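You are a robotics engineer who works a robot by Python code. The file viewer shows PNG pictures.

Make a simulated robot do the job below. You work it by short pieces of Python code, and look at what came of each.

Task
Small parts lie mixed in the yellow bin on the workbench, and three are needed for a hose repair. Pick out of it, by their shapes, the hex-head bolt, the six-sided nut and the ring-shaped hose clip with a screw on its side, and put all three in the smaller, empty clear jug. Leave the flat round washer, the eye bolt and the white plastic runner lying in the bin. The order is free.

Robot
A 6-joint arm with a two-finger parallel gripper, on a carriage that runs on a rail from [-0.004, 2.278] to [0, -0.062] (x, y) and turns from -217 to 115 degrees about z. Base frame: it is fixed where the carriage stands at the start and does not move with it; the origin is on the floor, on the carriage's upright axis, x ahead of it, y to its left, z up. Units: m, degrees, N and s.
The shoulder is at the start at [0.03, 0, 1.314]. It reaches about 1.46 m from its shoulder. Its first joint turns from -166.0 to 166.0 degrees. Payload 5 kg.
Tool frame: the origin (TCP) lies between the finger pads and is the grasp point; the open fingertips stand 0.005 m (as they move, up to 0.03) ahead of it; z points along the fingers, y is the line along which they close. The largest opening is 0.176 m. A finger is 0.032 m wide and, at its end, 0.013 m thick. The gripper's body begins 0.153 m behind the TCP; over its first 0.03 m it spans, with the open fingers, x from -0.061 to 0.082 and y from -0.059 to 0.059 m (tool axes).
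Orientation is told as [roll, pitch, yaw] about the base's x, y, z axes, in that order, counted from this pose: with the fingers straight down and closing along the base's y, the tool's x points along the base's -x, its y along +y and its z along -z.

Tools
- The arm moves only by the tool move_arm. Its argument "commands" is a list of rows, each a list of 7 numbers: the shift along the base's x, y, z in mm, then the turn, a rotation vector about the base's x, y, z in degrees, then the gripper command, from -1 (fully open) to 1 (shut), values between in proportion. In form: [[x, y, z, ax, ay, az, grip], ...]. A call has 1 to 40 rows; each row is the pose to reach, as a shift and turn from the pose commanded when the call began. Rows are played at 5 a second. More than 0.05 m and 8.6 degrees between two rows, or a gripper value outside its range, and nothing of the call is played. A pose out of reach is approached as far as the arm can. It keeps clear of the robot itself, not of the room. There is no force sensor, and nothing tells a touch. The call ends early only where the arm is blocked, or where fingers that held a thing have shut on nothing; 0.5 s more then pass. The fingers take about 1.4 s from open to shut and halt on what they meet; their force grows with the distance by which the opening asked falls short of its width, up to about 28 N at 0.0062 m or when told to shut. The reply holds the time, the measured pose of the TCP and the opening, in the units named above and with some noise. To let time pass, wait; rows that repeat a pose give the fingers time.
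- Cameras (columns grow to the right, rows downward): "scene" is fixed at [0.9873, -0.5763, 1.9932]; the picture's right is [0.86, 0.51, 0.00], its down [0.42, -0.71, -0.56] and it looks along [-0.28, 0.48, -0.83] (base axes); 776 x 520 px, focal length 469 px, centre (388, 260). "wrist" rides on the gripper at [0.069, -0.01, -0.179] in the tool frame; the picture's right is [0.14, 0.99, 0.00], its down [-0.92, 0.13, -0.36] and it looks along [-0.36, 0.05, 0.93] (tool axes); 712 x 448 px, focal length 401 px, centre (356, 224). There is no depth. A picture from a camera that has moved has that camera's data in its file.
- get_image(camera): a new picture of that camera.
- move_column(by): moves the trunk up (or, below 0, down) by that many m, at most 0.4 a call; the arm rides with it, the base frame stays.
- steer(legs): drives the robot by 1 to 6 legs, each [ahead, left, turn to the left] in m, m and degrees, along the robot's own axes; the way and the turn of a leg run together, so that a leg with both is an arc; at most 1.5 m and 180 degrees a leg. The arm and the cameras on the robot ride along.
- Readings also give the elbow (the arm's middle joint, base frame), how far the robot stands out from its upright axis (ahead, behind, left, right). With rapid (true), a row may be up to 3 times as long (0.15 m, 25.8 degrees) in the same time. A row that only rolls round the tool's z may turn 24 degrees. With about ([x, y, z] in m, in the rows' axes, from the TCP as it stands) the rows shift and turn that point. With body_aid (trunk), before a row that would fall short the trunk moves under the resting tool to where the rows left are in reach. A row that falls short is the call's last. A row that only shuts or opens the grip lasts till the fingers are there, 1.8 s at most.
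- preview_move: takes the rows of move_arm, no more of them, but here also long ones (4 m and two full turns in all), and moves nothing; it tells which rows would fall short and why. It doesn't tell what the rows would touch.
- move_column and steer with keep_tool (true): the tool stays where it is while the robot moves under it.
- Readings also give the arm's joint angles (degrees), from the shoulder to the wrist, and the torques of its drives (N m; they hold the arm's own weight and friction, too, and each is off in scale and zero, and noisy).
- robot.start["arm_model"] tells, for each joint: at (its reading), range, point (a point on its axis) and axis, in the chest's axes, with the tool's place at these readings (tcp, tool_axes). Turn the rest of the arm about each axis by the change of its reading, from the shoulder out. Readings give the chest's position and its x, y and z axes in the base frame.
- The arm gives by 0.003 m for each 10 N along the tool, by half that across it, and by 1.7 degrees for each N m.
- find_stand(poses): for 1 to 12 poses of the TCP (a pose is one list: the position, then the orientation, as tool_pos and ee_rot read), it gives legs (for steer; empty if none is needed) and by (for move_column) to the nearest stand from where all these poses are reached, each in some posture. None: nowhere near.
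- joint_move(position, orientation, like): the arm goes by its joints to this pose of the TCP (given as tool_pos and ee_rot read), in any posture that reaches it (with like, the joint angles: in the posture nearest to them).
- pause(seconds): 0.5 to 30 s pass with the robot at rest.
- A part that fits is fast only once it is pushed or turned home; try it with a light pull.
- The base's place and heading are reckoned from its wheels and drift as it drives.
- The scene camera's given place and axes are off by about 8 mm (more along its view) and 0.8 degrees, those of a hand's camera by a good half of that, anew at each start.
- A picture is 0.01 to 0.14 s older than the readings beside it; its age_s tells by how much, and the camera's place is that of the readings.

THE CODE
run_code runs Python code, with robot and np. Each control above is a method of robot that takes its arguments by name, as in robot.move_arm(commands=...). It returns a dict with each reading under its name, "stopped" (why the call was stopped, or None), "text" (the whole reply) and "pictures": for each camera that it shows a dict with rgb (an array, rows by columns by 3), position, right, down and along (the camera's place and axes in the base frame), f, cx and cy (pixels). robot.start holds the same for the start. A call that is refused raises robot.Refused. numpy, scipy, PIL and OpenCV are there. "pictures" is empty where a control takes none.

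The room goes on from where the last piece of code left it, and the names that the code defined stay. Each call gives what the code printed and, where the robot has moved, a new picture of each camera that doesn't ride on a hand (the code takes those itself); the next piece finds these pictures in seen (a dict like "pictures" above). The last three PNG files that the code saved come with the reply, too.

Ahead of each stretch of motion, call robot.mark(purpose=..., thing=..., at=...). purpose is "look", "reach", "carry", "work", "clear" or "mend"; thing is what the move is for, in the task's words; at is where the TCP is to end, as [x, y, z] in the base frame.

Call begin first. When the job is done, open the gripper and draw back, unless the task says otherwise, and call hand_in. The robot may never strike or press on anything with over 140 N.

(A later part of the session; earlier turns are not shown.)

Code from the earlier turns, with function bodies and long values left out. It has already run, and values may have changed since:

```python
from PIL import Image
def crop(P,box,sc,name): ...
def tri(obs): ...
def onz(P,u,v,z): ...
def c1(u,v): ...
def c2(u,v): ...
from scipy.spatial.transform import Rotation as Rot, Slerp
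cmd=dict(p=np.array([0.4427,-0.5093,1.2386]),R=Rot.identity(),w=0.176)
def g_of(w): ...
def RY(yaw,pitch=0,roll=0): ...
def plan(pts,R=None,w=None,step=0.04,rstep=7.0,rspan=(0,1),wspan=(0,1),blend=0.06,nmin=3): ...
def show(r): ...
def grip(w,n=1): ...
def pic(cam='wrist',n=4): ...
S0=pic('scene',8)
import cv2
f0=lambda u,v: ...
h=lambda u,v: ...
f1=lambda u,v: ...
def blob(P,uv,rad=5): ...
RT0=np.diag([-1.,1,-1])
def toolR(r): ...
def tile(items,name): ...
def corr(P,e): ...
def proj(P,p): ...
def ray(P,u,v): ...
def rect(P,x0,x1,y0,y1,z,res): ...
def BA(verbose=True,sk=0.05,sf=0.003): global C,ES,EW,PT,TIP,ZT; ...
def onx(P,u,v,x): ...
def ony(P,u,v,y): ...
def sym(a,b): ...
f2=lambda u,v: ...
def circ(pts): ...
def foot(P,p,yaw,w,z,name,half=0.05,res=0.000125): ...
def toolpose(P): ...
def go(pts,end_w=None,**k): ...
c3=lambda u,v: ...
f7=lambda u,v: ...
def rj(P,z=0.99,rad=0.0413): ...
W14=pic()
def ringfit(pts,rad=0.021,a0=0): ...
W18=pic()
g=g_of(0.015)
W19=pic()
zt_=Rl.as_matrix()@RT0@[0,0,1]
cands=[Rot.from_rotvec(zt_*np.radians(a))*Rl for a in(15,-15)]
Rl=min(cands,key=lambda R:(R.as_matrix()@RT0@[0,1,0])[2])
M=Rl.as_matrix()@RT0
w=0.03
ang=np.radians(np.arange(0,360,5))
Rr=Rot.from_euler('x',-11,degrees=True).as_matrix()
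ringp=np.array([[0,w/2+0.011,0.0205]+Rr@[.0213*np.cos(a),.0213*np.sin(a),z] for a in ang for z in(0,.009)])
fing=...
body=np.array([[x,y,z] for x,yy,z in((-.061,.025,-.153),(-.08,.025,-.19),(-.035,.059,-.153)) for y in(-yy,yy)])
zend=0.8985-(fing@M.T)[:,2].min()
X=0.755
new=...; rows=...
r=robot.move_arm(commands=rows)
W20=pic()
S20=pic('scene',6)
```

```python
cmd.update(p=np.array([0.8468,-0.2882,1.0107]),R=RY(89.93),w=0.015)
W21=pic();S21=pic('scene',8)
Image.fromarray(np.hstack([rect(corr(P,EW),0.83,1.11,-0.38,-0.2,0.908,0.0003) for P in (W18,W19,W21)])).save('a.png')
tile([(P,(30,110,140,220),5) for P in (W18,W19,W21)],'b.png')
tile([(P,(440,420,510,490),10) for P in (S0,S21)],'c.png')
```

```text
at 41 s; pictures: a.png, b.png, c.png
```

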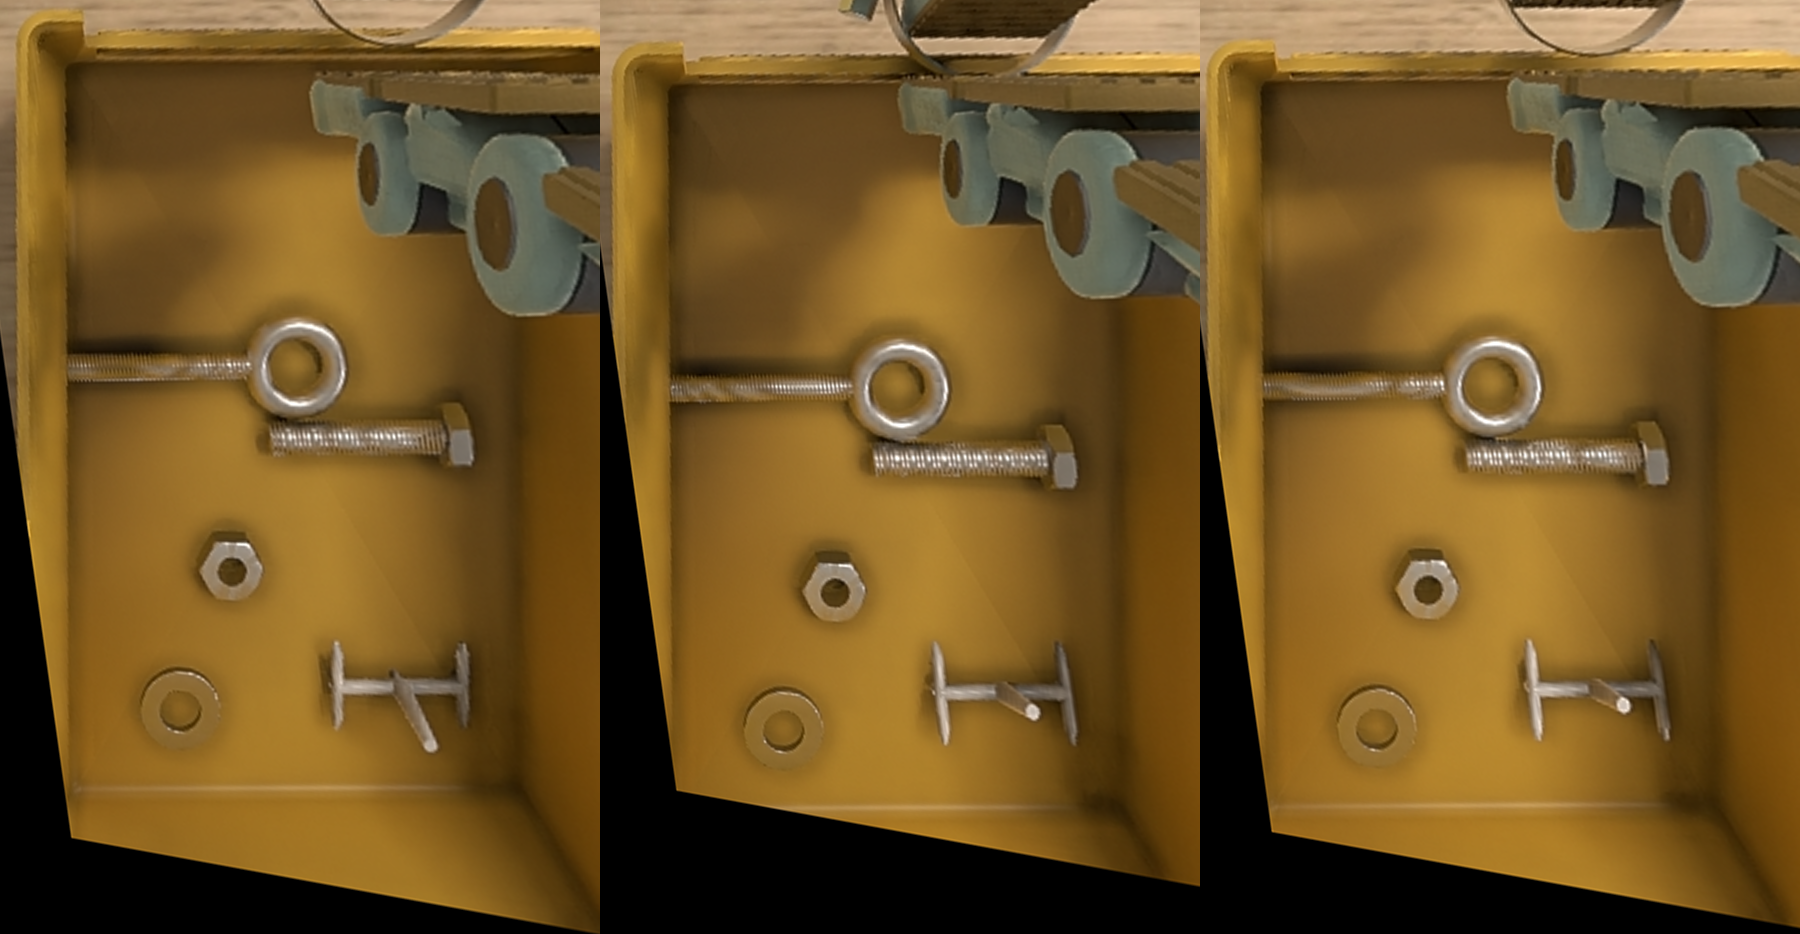

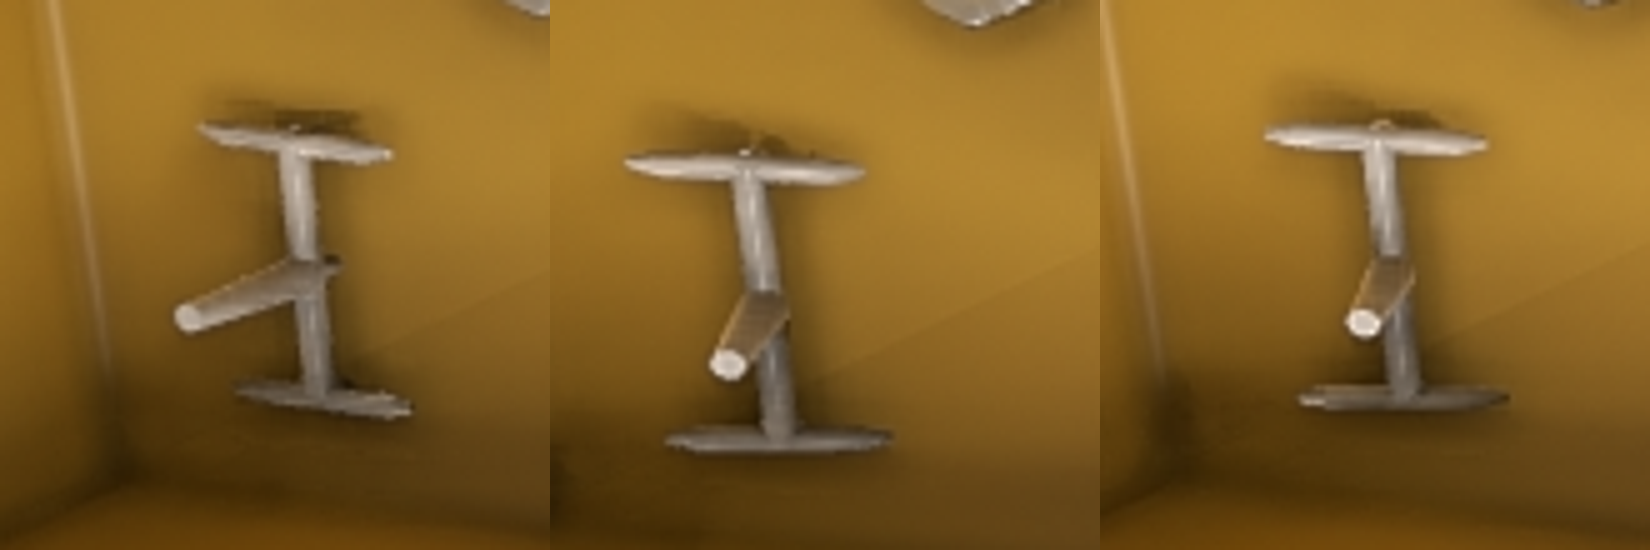

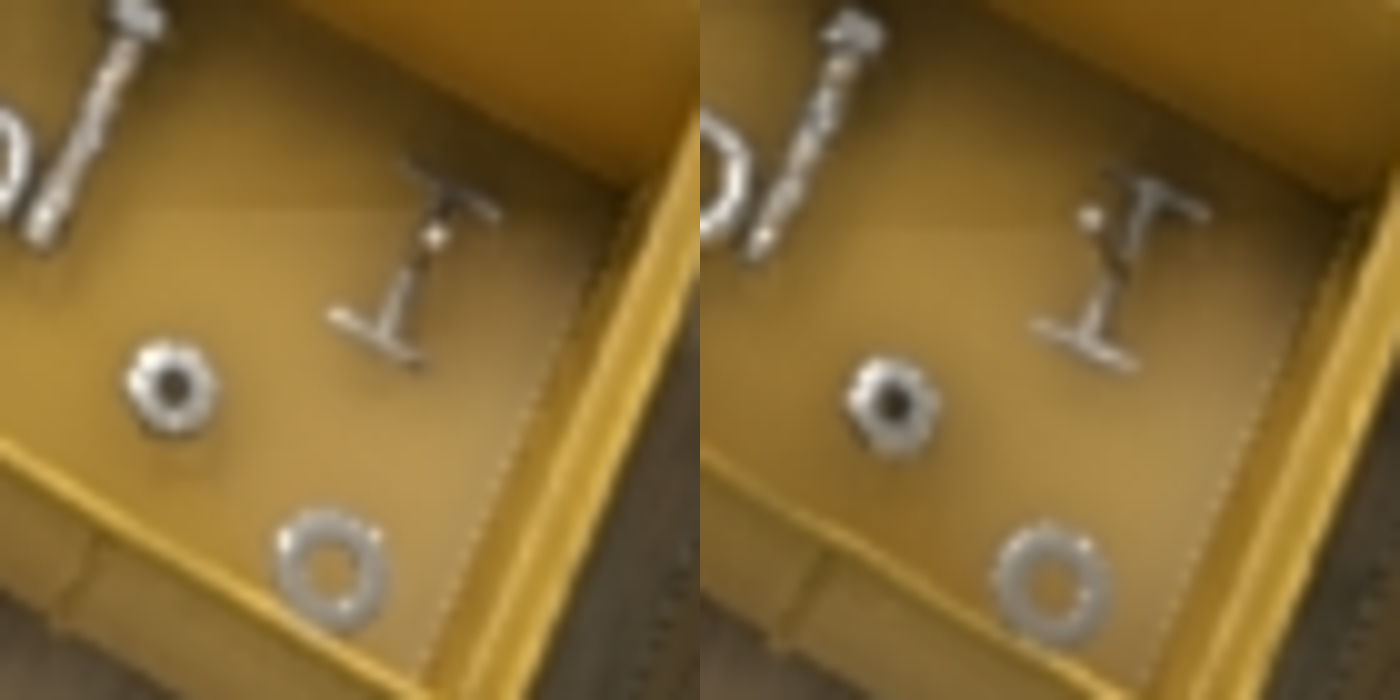

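```python
rows,new=plan([[0.8465,-0.288,1.04],[X,-0.275,1.04],[X,-0.275,zend+0.011]],R=Rl,w=w,rspan=(0.2,0.85),wspan=(0.0,0.4),step=0.03,rstep=8.3,blend=0.03)
for dz in (0.008,0.0055,0.0035,0.0015,0): rows.append([*map(float,(np.array([X,-0.275,zend+dz])-cmd['p'])*1000)]+rows[-1][3:])
new['p']=np.array([X,-0.275,zend])
robot.mark(purpose='mend',thing='hose clip',at=[X,-0.275,float(zend)])
r=robot.move_arm(commands=rows);show(r);cmd.update(new)
if r['stopped']:print(r['text'])
W22=pic();S22=pic('scene',6);print(toolpose(W22),cmd['p'])
tile([(P,(310,120,470,280),5) for P in (W21,W22)],'a.png');crop(S22,(290,280,530,490),4.5,'b.png')
```

```text
{'stopped': None, 'clock': 45.7, 'tool_pos': [0.7535, -0.2749, 0.9349], 'ee_rot': [-28.8, 61.6, 58.0], 'grip_width': 0.0291, 'joint angles': [-2.3, 66.4, 0.0, 105.3, -83.9, 65.9, 5.6], 'joint torques': [0.09, -60.85, 0.28, -8.52, -0.22, -1.06, 0.22]}
(array([ 0.7538, -0.2742,  0.9362]), array([-28.7402,  61.6959,  58.0213])) [ 0.755 -0.275  0.932]
at 46 s; pictures: scene, a.png, b.png
```

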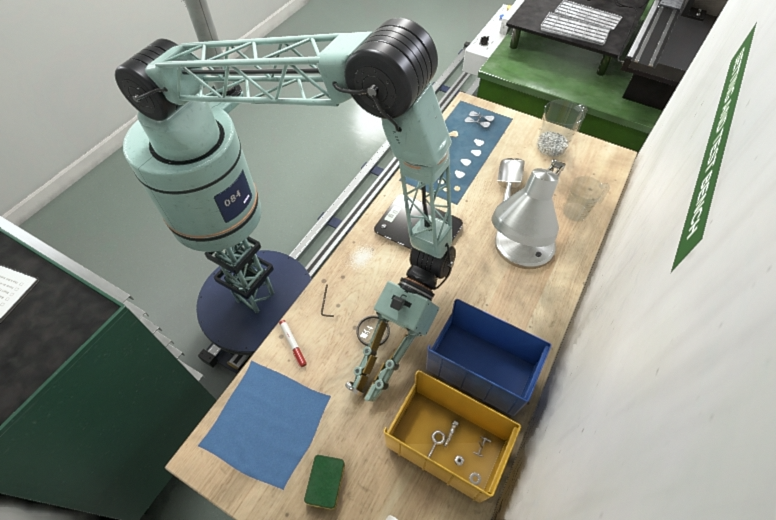

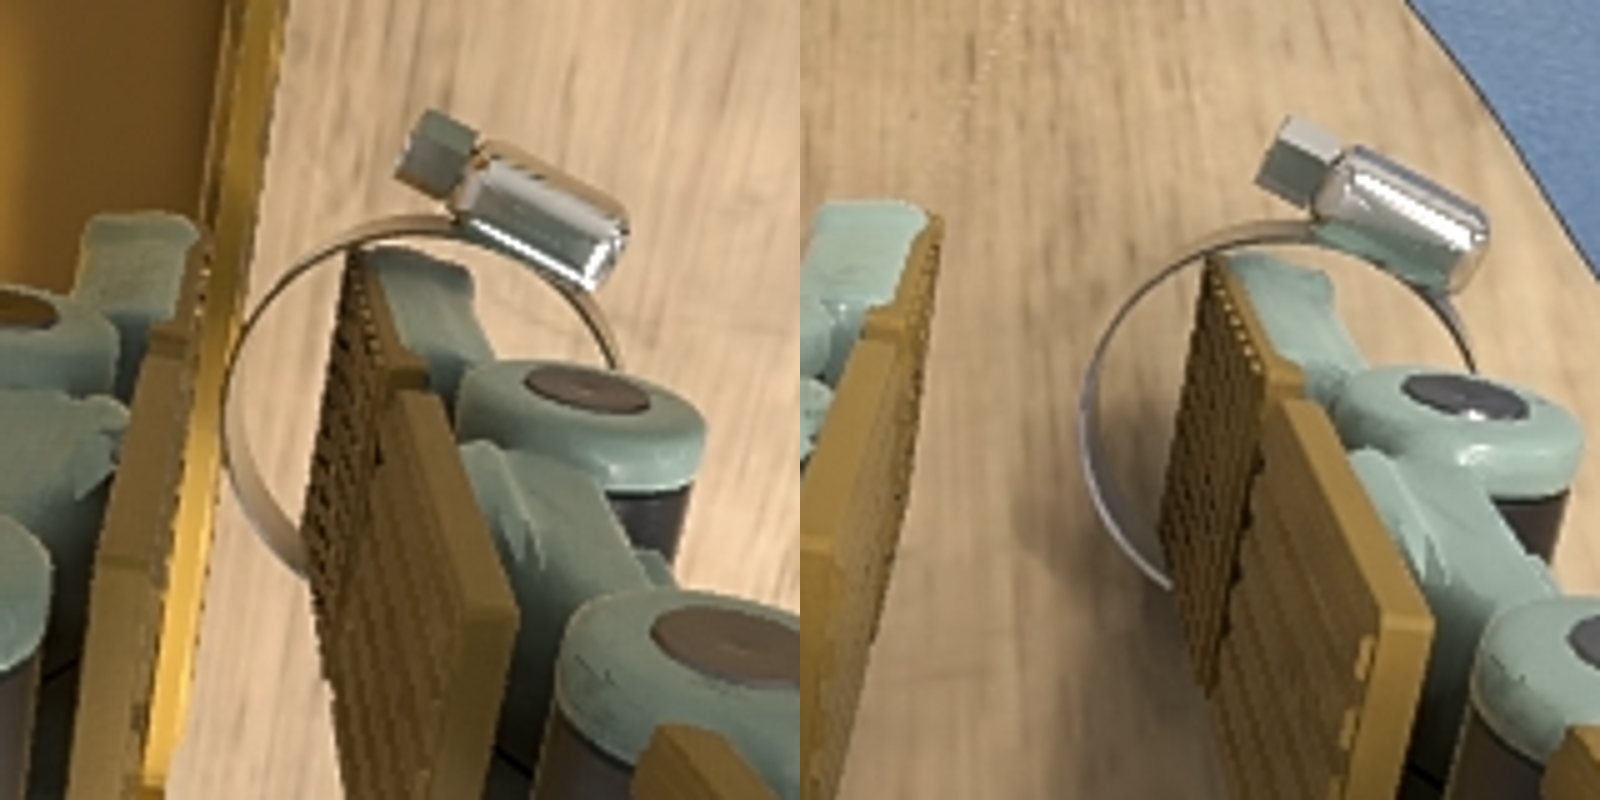

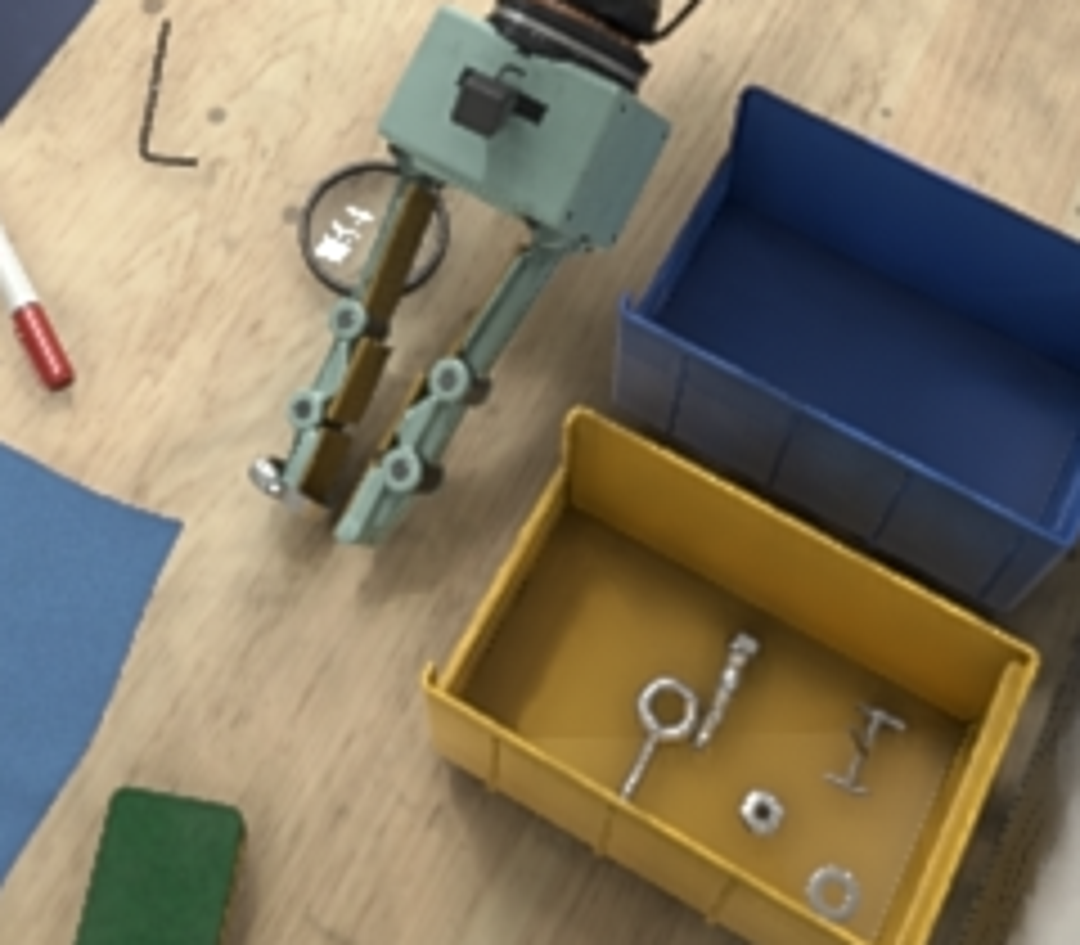

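```python
robot.mark(purpose='mend',thing='hose clip',at=[X,-0.275,float(zend)-0.0045])
g=g_of(w)
rows=[[0,0,-1.5,0,0,0,g],[0,0.5,-3,0,0,0,g],[0,1,-4.5,0,0,0,g]]
r=robot.move_arm(commands=rows);show(r);cmd.update(p=cmd['p']+np.array(rows[-1][:3])/1000)
if r['stopped']:print(r['text'])
W23=pic();S23=pic('scene',6);print(toolpose(W23),cmd['p'])
tile([(P,(340,130,470,260),6) for P in (W22,W23)],'a.png');tile([(P,(335,360,395,420),12) for P in (S22,S23)],'b.png')
```

```text
{'stopped': None, 'clock': 46.5, 'tool_pos': [0.7554, -0.273, 0.9325], 'ee_rot': [-28.7, 61.8, 57.8], 'grip_width': 0.0291, 'joint angles': [-2.3, 66.7, 0.0, 105.1, -83.8, 66.1, 5.5], 'joint torques': [-1.24, -59.26, 0.44, -8.57, -0.39, -2.26, 0.41]}
(array([ 0.7543, -0.274 ,  0.933 ]), array([-28.8209,  61.8903,  57.8689])) [ 0.755  -0.274   0.9275]
at 47 s; pictures: scene, a.png, b.png
```

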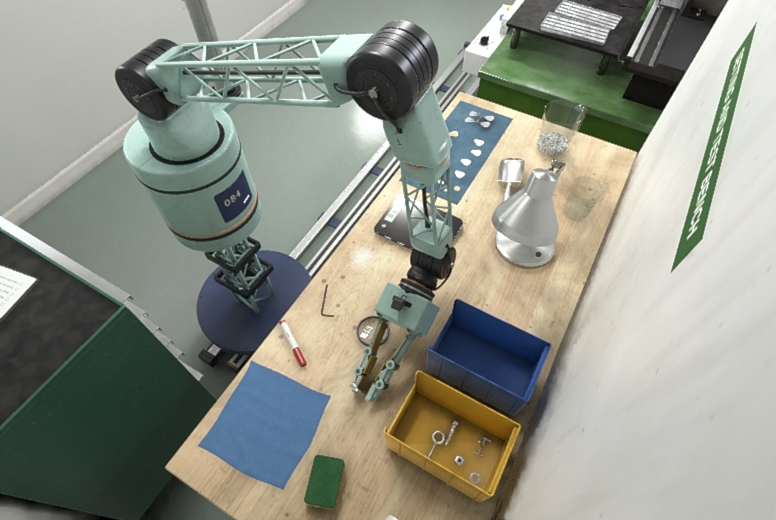

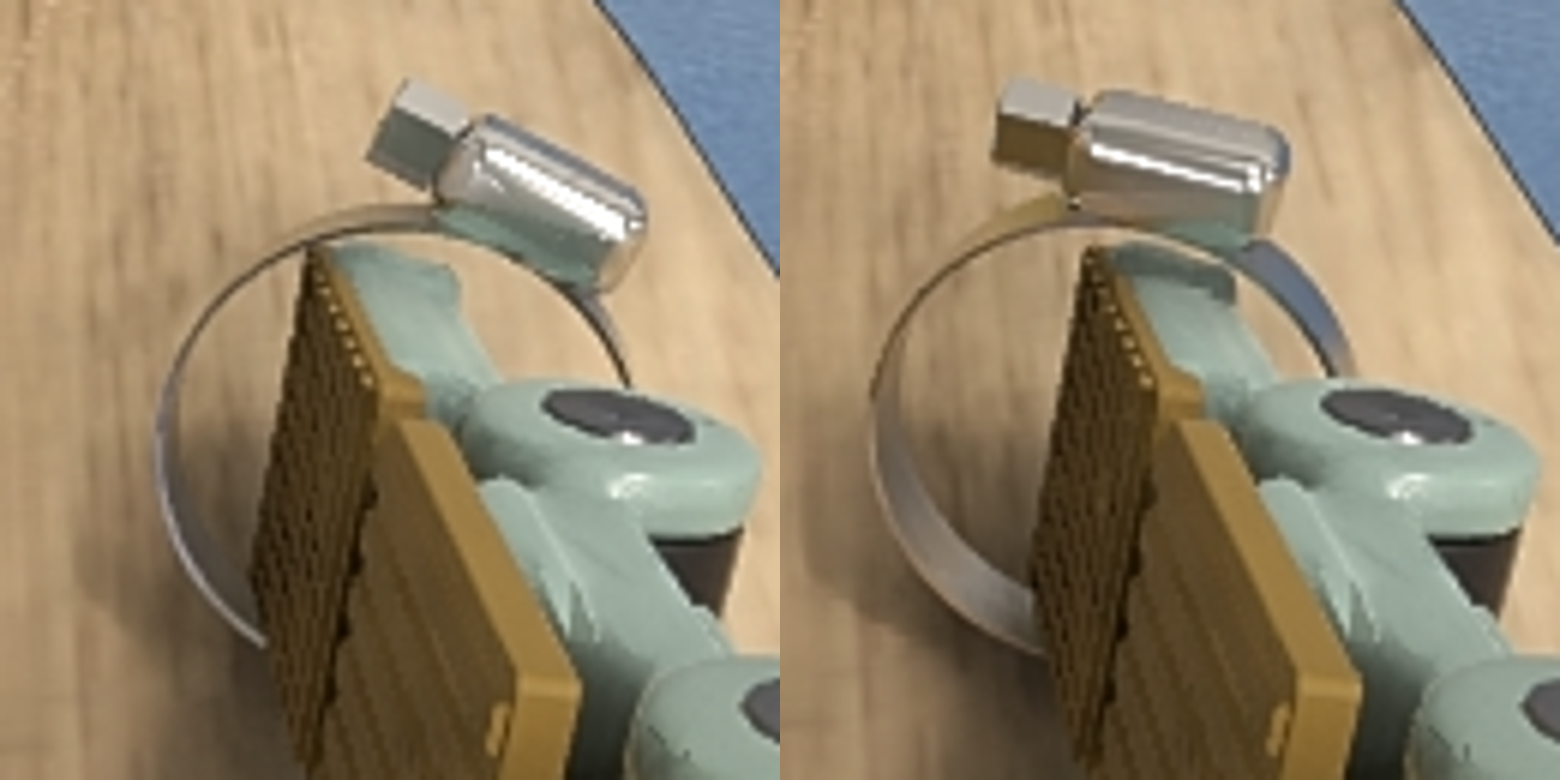

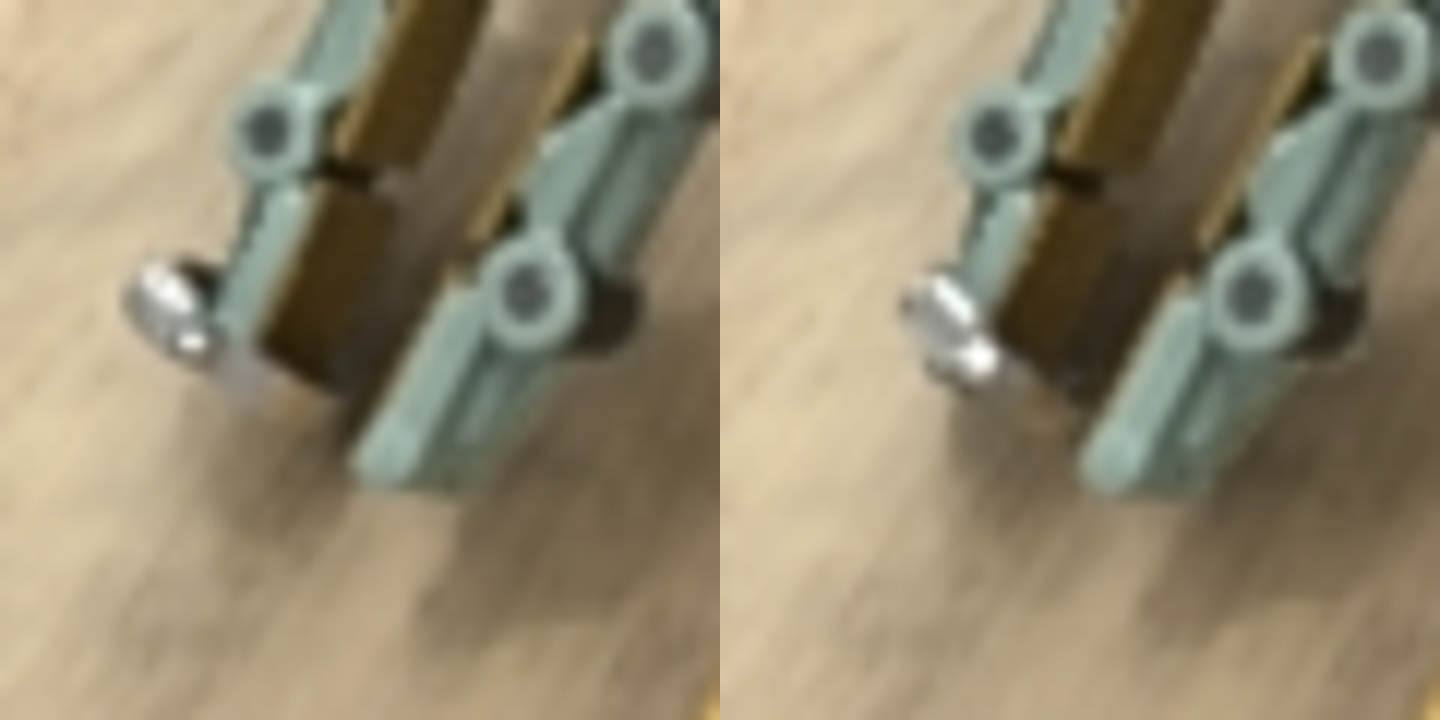

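```python
robot.mark(purpose='mend',thing='hose clip',at=[0.745,-0.285,0.985])
p0=cmd['p'].copy();g=g_of(w)
pre=[[0,0.5,4,0,0,0,g],[0,5,7,0,0,0,g],[0,13,9,0,0,0,g]]
cmd['p']=p0+np.array(pre[-1][:3])/1000
rows,new=plan([[0.755,-0.235,0.955],[0.745,-0.285,0.985]],R=RY(90),w=0.06,rspan=(0.0,1.0),wspan=(0.5,1),step=0.03,rstep=8.4,blend=0.03)
rows=pre+[[q[0]+pre[-1][0],q[1]+pre[-1][1],q[2]+pre[-1][2]]+q[3:] for q in rows]
r=robot.move_arm(commands=rows);show(r);cmd.update(new)
if r['stopped']:print(r['text'])
W24=pic();S24=pic('scene',6);print(toolpose(W24),cmd['p'])
crop(W24,(0,0,712,448),2,'a.png')
```

```text
{'stopped': None, 'clock': 49.9, 'tool_pos': [0.7457, -0.2846, 0.9858], 'ee_rot': [-0.3, 0.1, 90.0], 'grip_width': 0.0594, 'joint angles': [21.6, 48.0, 0.0, 104.6, -0.2, 27.1, -111.5], 'joint torques': [1.47, -65.25, 0.52, -15.39, 0.05, 0.05, 0.1]}
(array([ 0.7459, -0.2858,  0.9851]), array([-0.2663,  0.2151, 90.0508])) [ 0.745 -0.285  0.985]
at 50 s; pictures: scene, a.png
```

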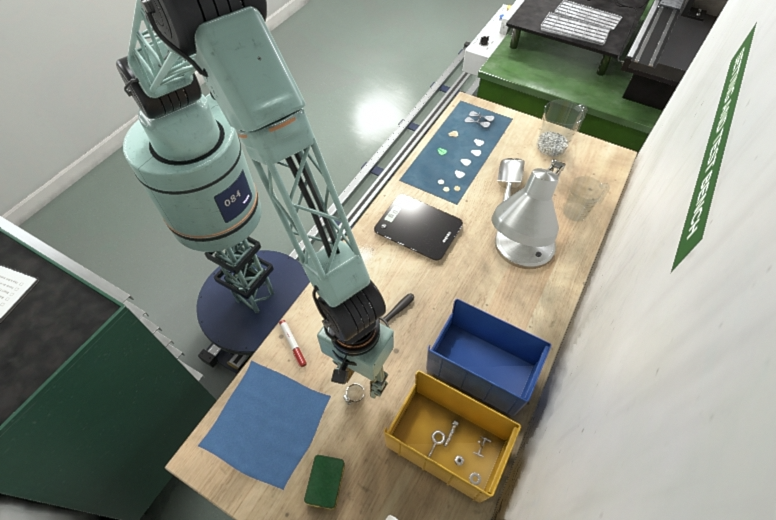

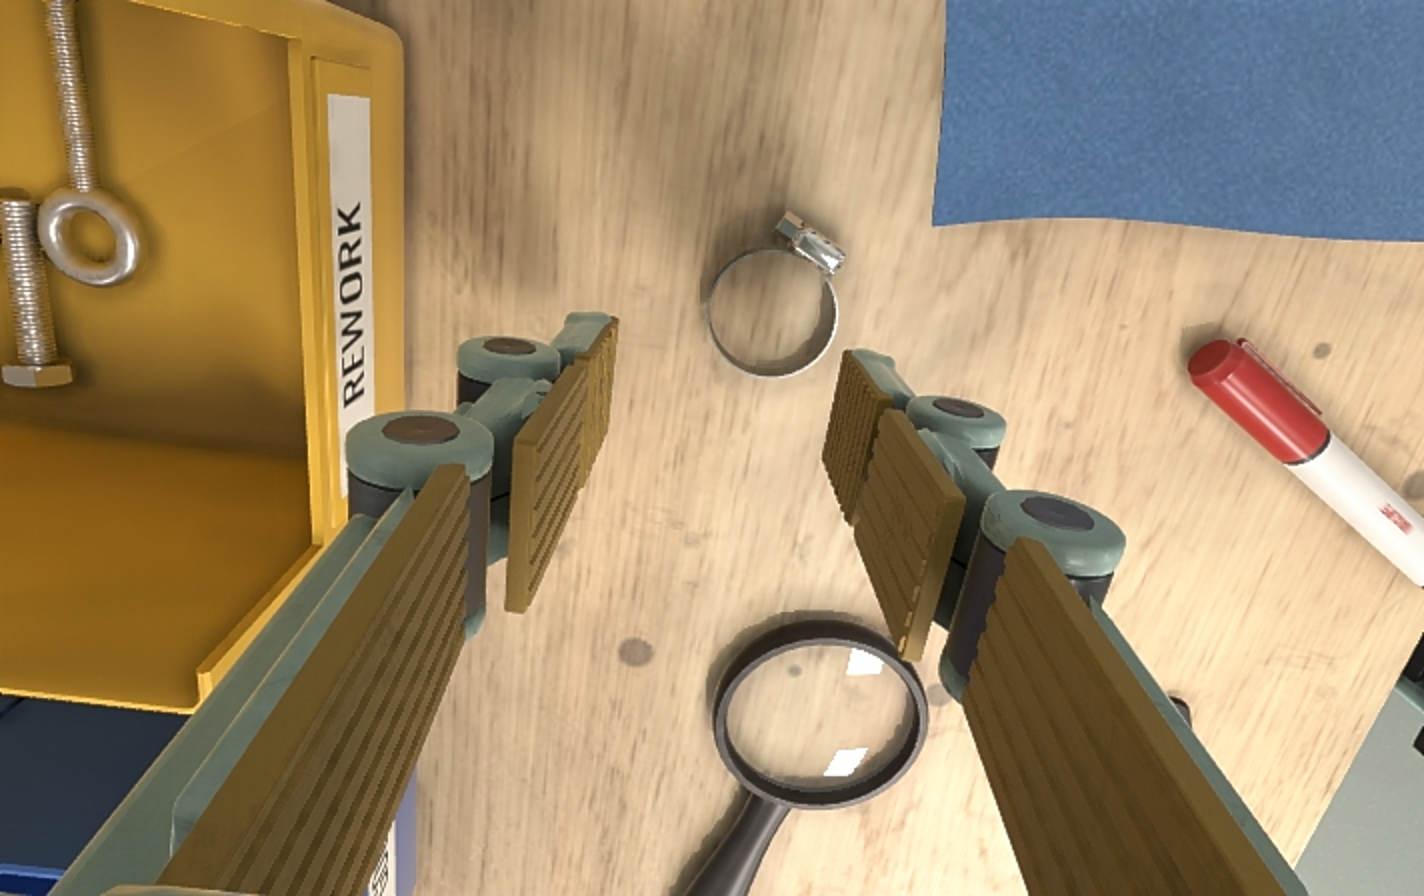

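```python
Wc=corr(W24,EW)
cc,rr=circ([onz(Wc,*h(*p),0.909) for p in [(708,312),(722,352),(770,376),(818,360),(837,318),(728,267),(770,250)]]);hs=onz(Wc,*h(817,248),0.908)
print(cc,rr,hs,np.degrees(np.arctan2(*(cc-hs[:2])[::-1])))
foot(Wc,cc,65,0.06,0.909,'a.png')
f14=lambda u,v:(240+(u-832)/3.2,80+v/3.2)
Wj=corr(W14,EW)
print('rim',circ([onz(Wj,*f14(*p),1.01) for p in [(1292,81),(1450,132),(1480,156),(1545,255),(1568,380),(1555,460),(1250,640),(1150,613),(998,290)]]))
im=rect(Wj,0.95,1.07,0.44,0.56,1.01,0.000125).copy();cv2.circle(im,(int((0.5005-.44)/.000125),int((1.0082-.95)/.000125)),int(.0434/.000125),(255,0,0),1);Image.fromarray(im).save('b.png')
```

```text
[ 0.7318 -0.2989] 0.020488923476180997 [ 0.7218 -0.3211  0.908 ] 65.85559646401457
rim (array([1.0092, 0.5038]), np.float64(0.0437774047084722))
at 50 s; pictures: a.png, b.png
```

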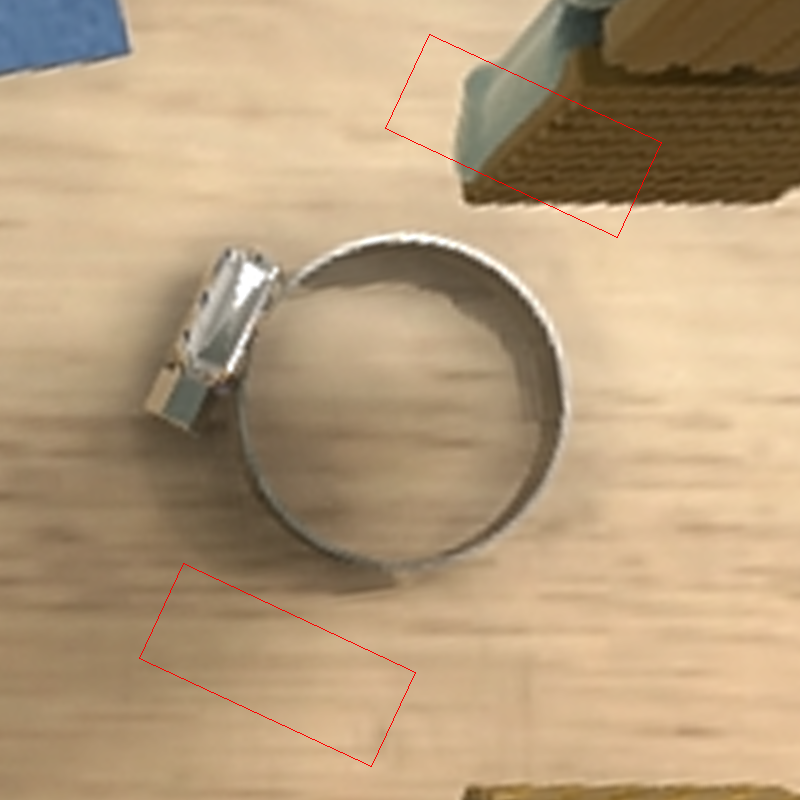

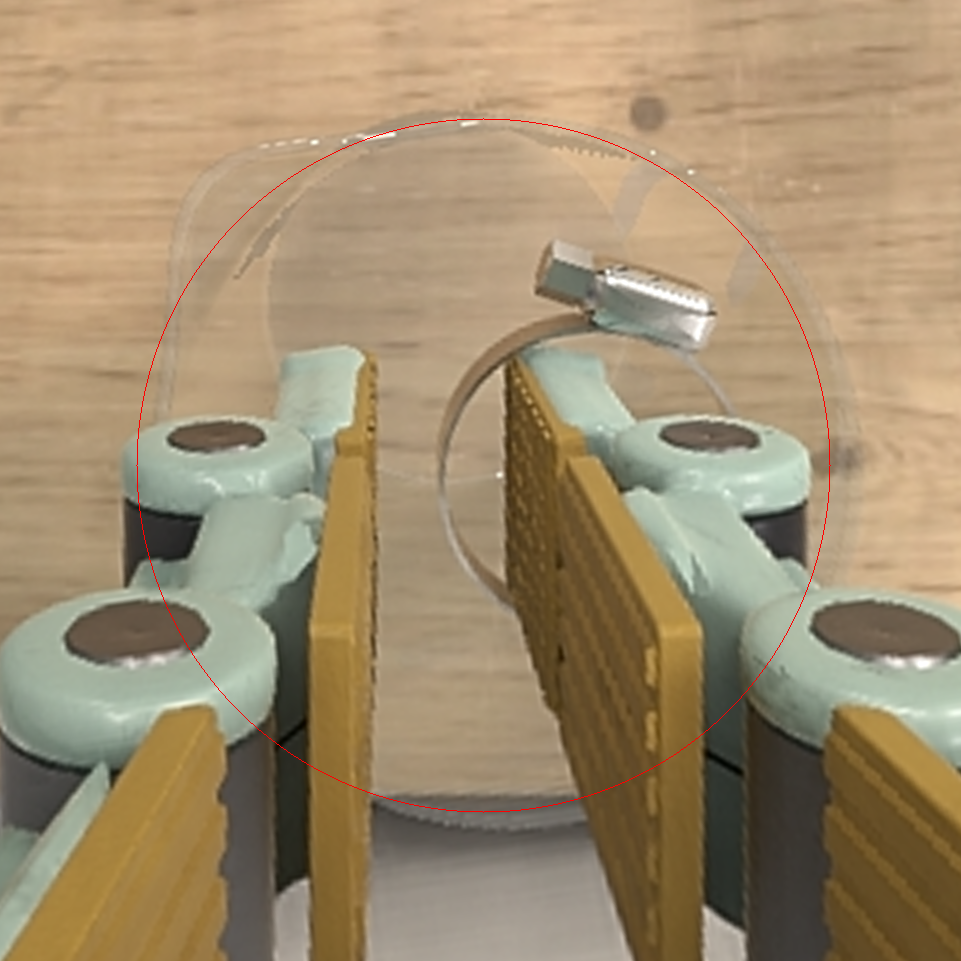

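```python
JUG=np.array([1.0092,0.5038])
robot.mark(purpose='reach',thing='hose clip',at=[0.7315,-0.2995,0.931])
r=go([[0.7315,-0.2995,0.958],[0.7315,-0.2995,0.931]],R=RY(66),rspan=(0,0.6),step=0.018,rstep=8,blend=0.02,end_w=0.0)
W25=pic();print(toolpose(W25))
crop(W25,(260,110,490,290),5,'a.png')
```

```text
{'stopped': None, 'clock': 52.7, 'tool_pos': [0.7321, -0.298, 0.9318], 'ee_rot': [-0.1, -0.2, 66.0], 'grip_width': 0.0422, 'joint angles': [23.1, 51.8, 0.0, 105.3, 0.5, 22.9, -89.6], 'joint torques': [2.08, -66.36, -0.63, -13.16, -0.02, 0.15, 0.07]}
(array([ 0.732 , -0.2989,  0.9323]), array([-0.0371, -0.1634, 65.9993]))
at 53 s; pictures: scene, a.png
```

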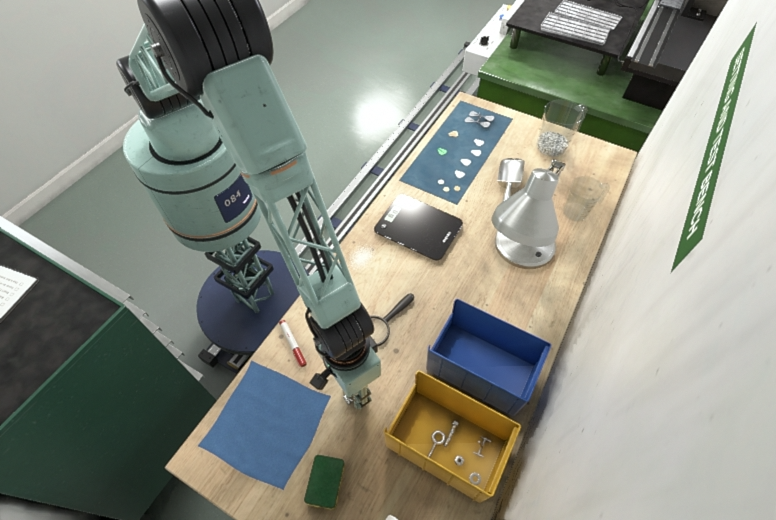

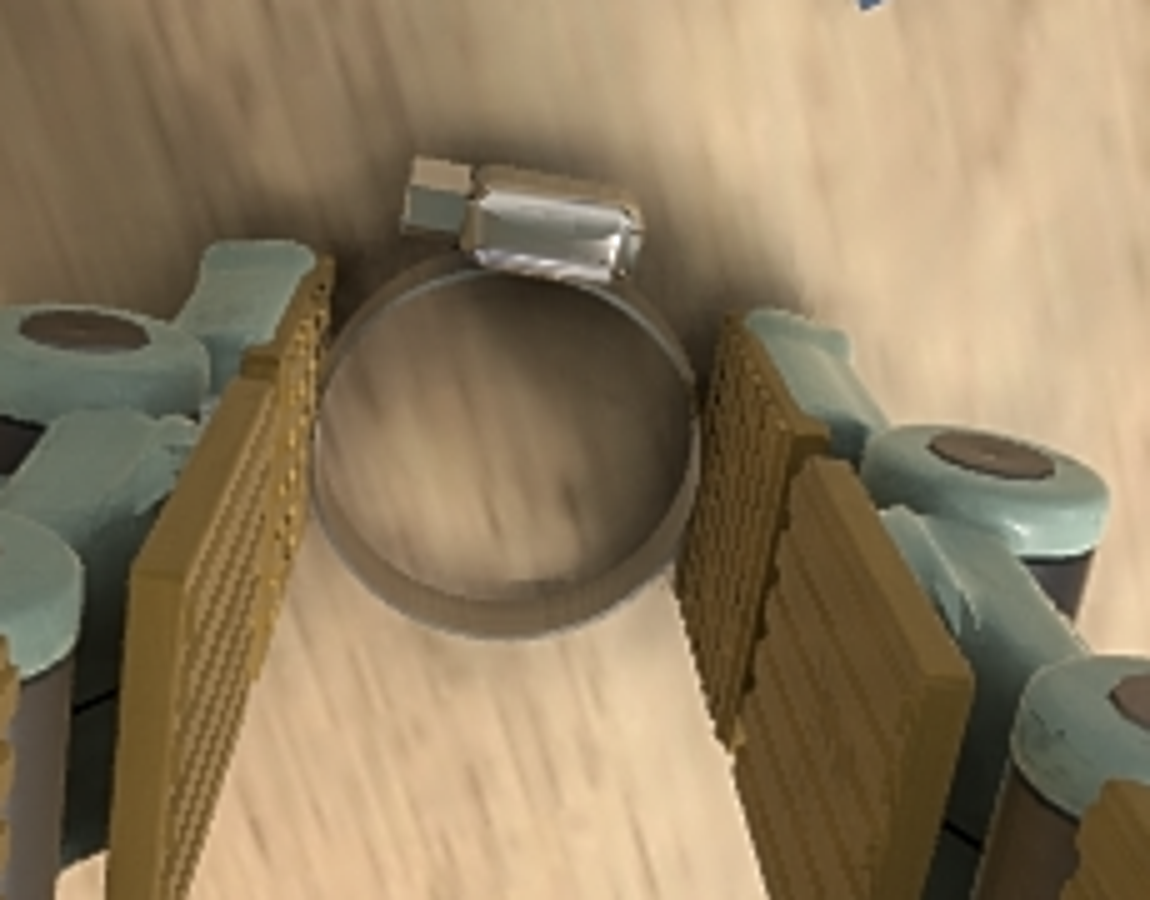

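```python
tgt=[1.0105,0.5065,1.043]
pts=[[0.7315,-0.29,1.02],[0.735,0.36,1.10],[0.86,0.51,1.10],[tgt[0],tgt[1],1.085],tgt];kw=dict(step=0.046,blend=0.12)
rows,new=plan(pts,**kw);pv=robot.preview_move(commands=rows)['text'];print(len(rows),pv)
if 'every row is in reach' in pv:
    robot.mark(purpose='carry',thing='hose clip',at=tgt)
    r=go(pts,**kw)
    W26=pic();print(toolpose(W26))
    crop(W26,(230,70,510,320),4,'a.png');Image.fromarray(rj(W26,1.01,0.0434)).save('b.png')
```

```text
27 every row is in reach
{'stopped': None, 'clock': 58.6, 'tool_pos': [1.012, 0.5086, 1.0437], 'ee_rot': [-0.2, -0.2, 66.0], 'grip_width': 0.0422, 'joint angles': [-27.4, 73.9, 0.0, 30.4, 0.1, 75.4, -38.7], 'joint torques': [2.4, -86.36, -0.87, -24.97, 0.04, 0.23, -0.1]}
(array([1.0114, 0.5078, 1.0453]), array([-0.0618, -0.0862, 66.1028]))
at 59 s; pictures: scene, a.png, b.png
```

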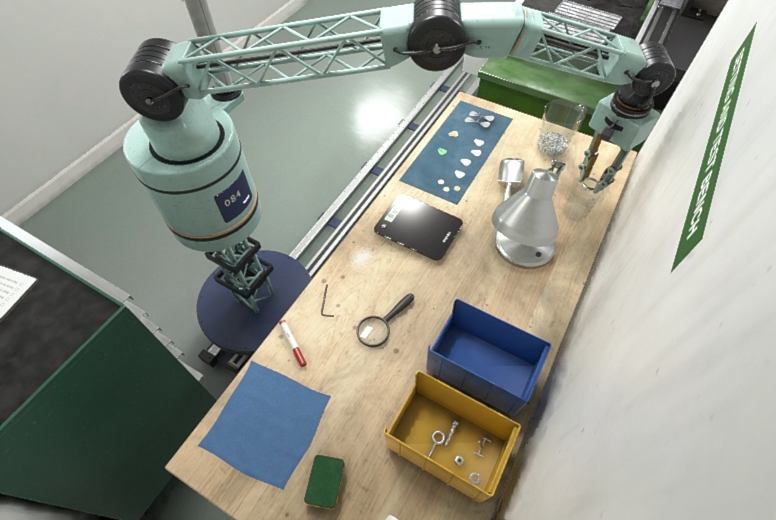

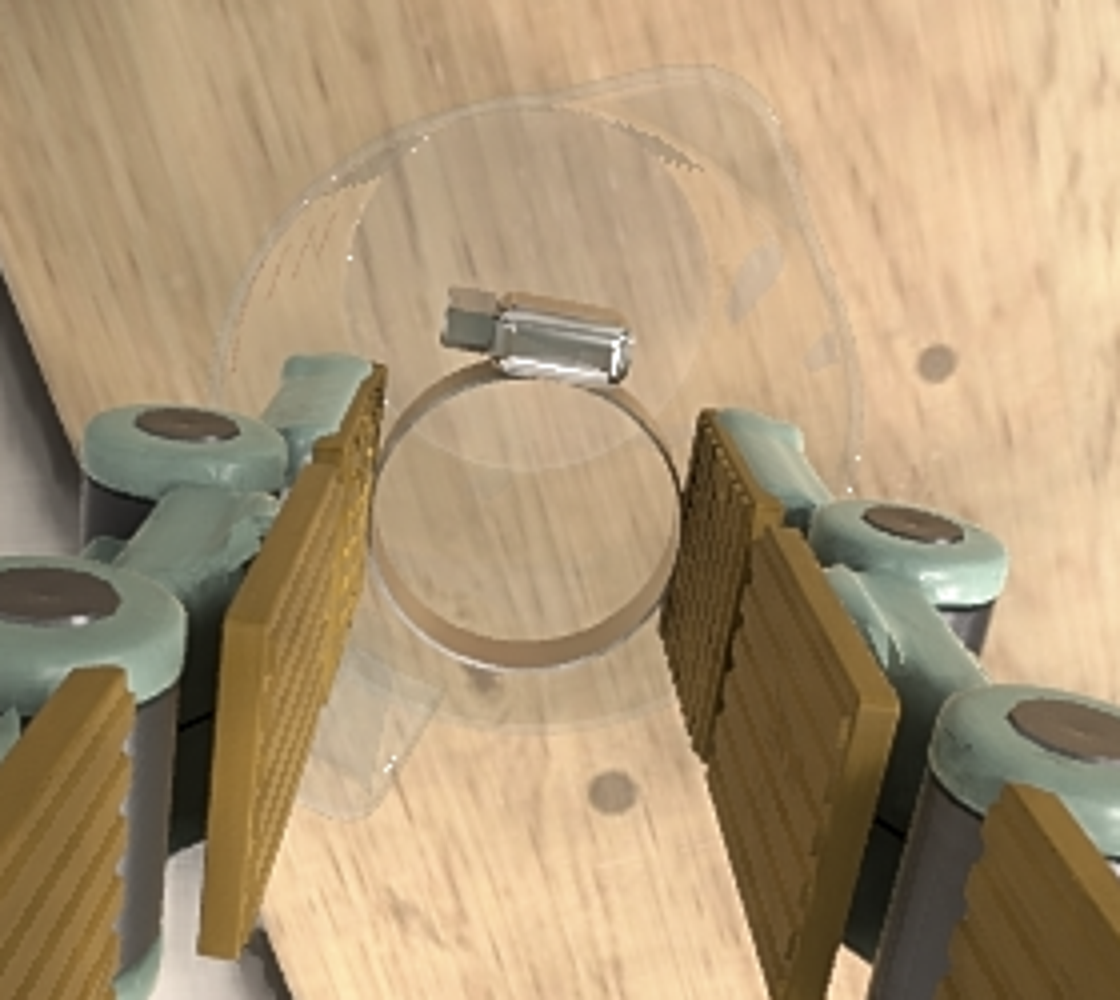

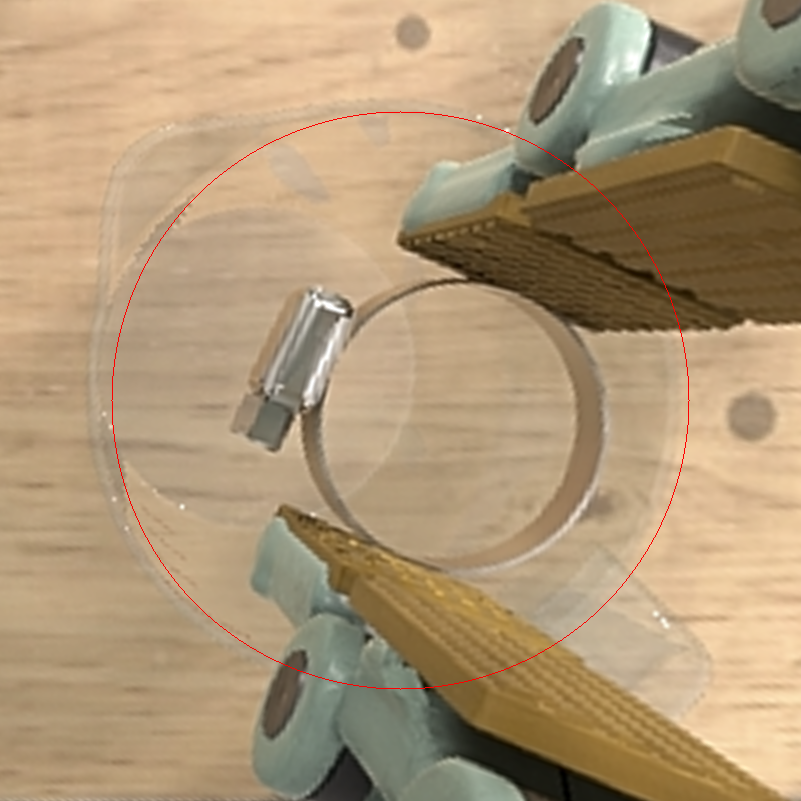

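```python
robot.mark(purpose='clear',thing='hose clip',at=tgt)
grip(0.053)
W27=pic();S27=pic('scene',6)
crop(W27,(230,70,510,320),4,'a.png');tile([(S0,(550,130,640,235),8),(S27,(550,130,640,235),8)],'b.png')
```

```text
{'stopped': None, 'clock': 59.2, 'tool_pos': [1.0111, 0.5079, 1.0446], 'ee_rot': [-0.1, -0.2, 66.0], 'grip_width': 0.0527, 'joint angles': [-27.3, 73.9, 0.0, 30.4, 0.1, 75.4, -38.7], 'joint torques': [1.6, -86.89, 1.12, -26.16, -0.02, 0.36, 0.1]}
at 59 s; pictures: scene, a.png, b.png
```

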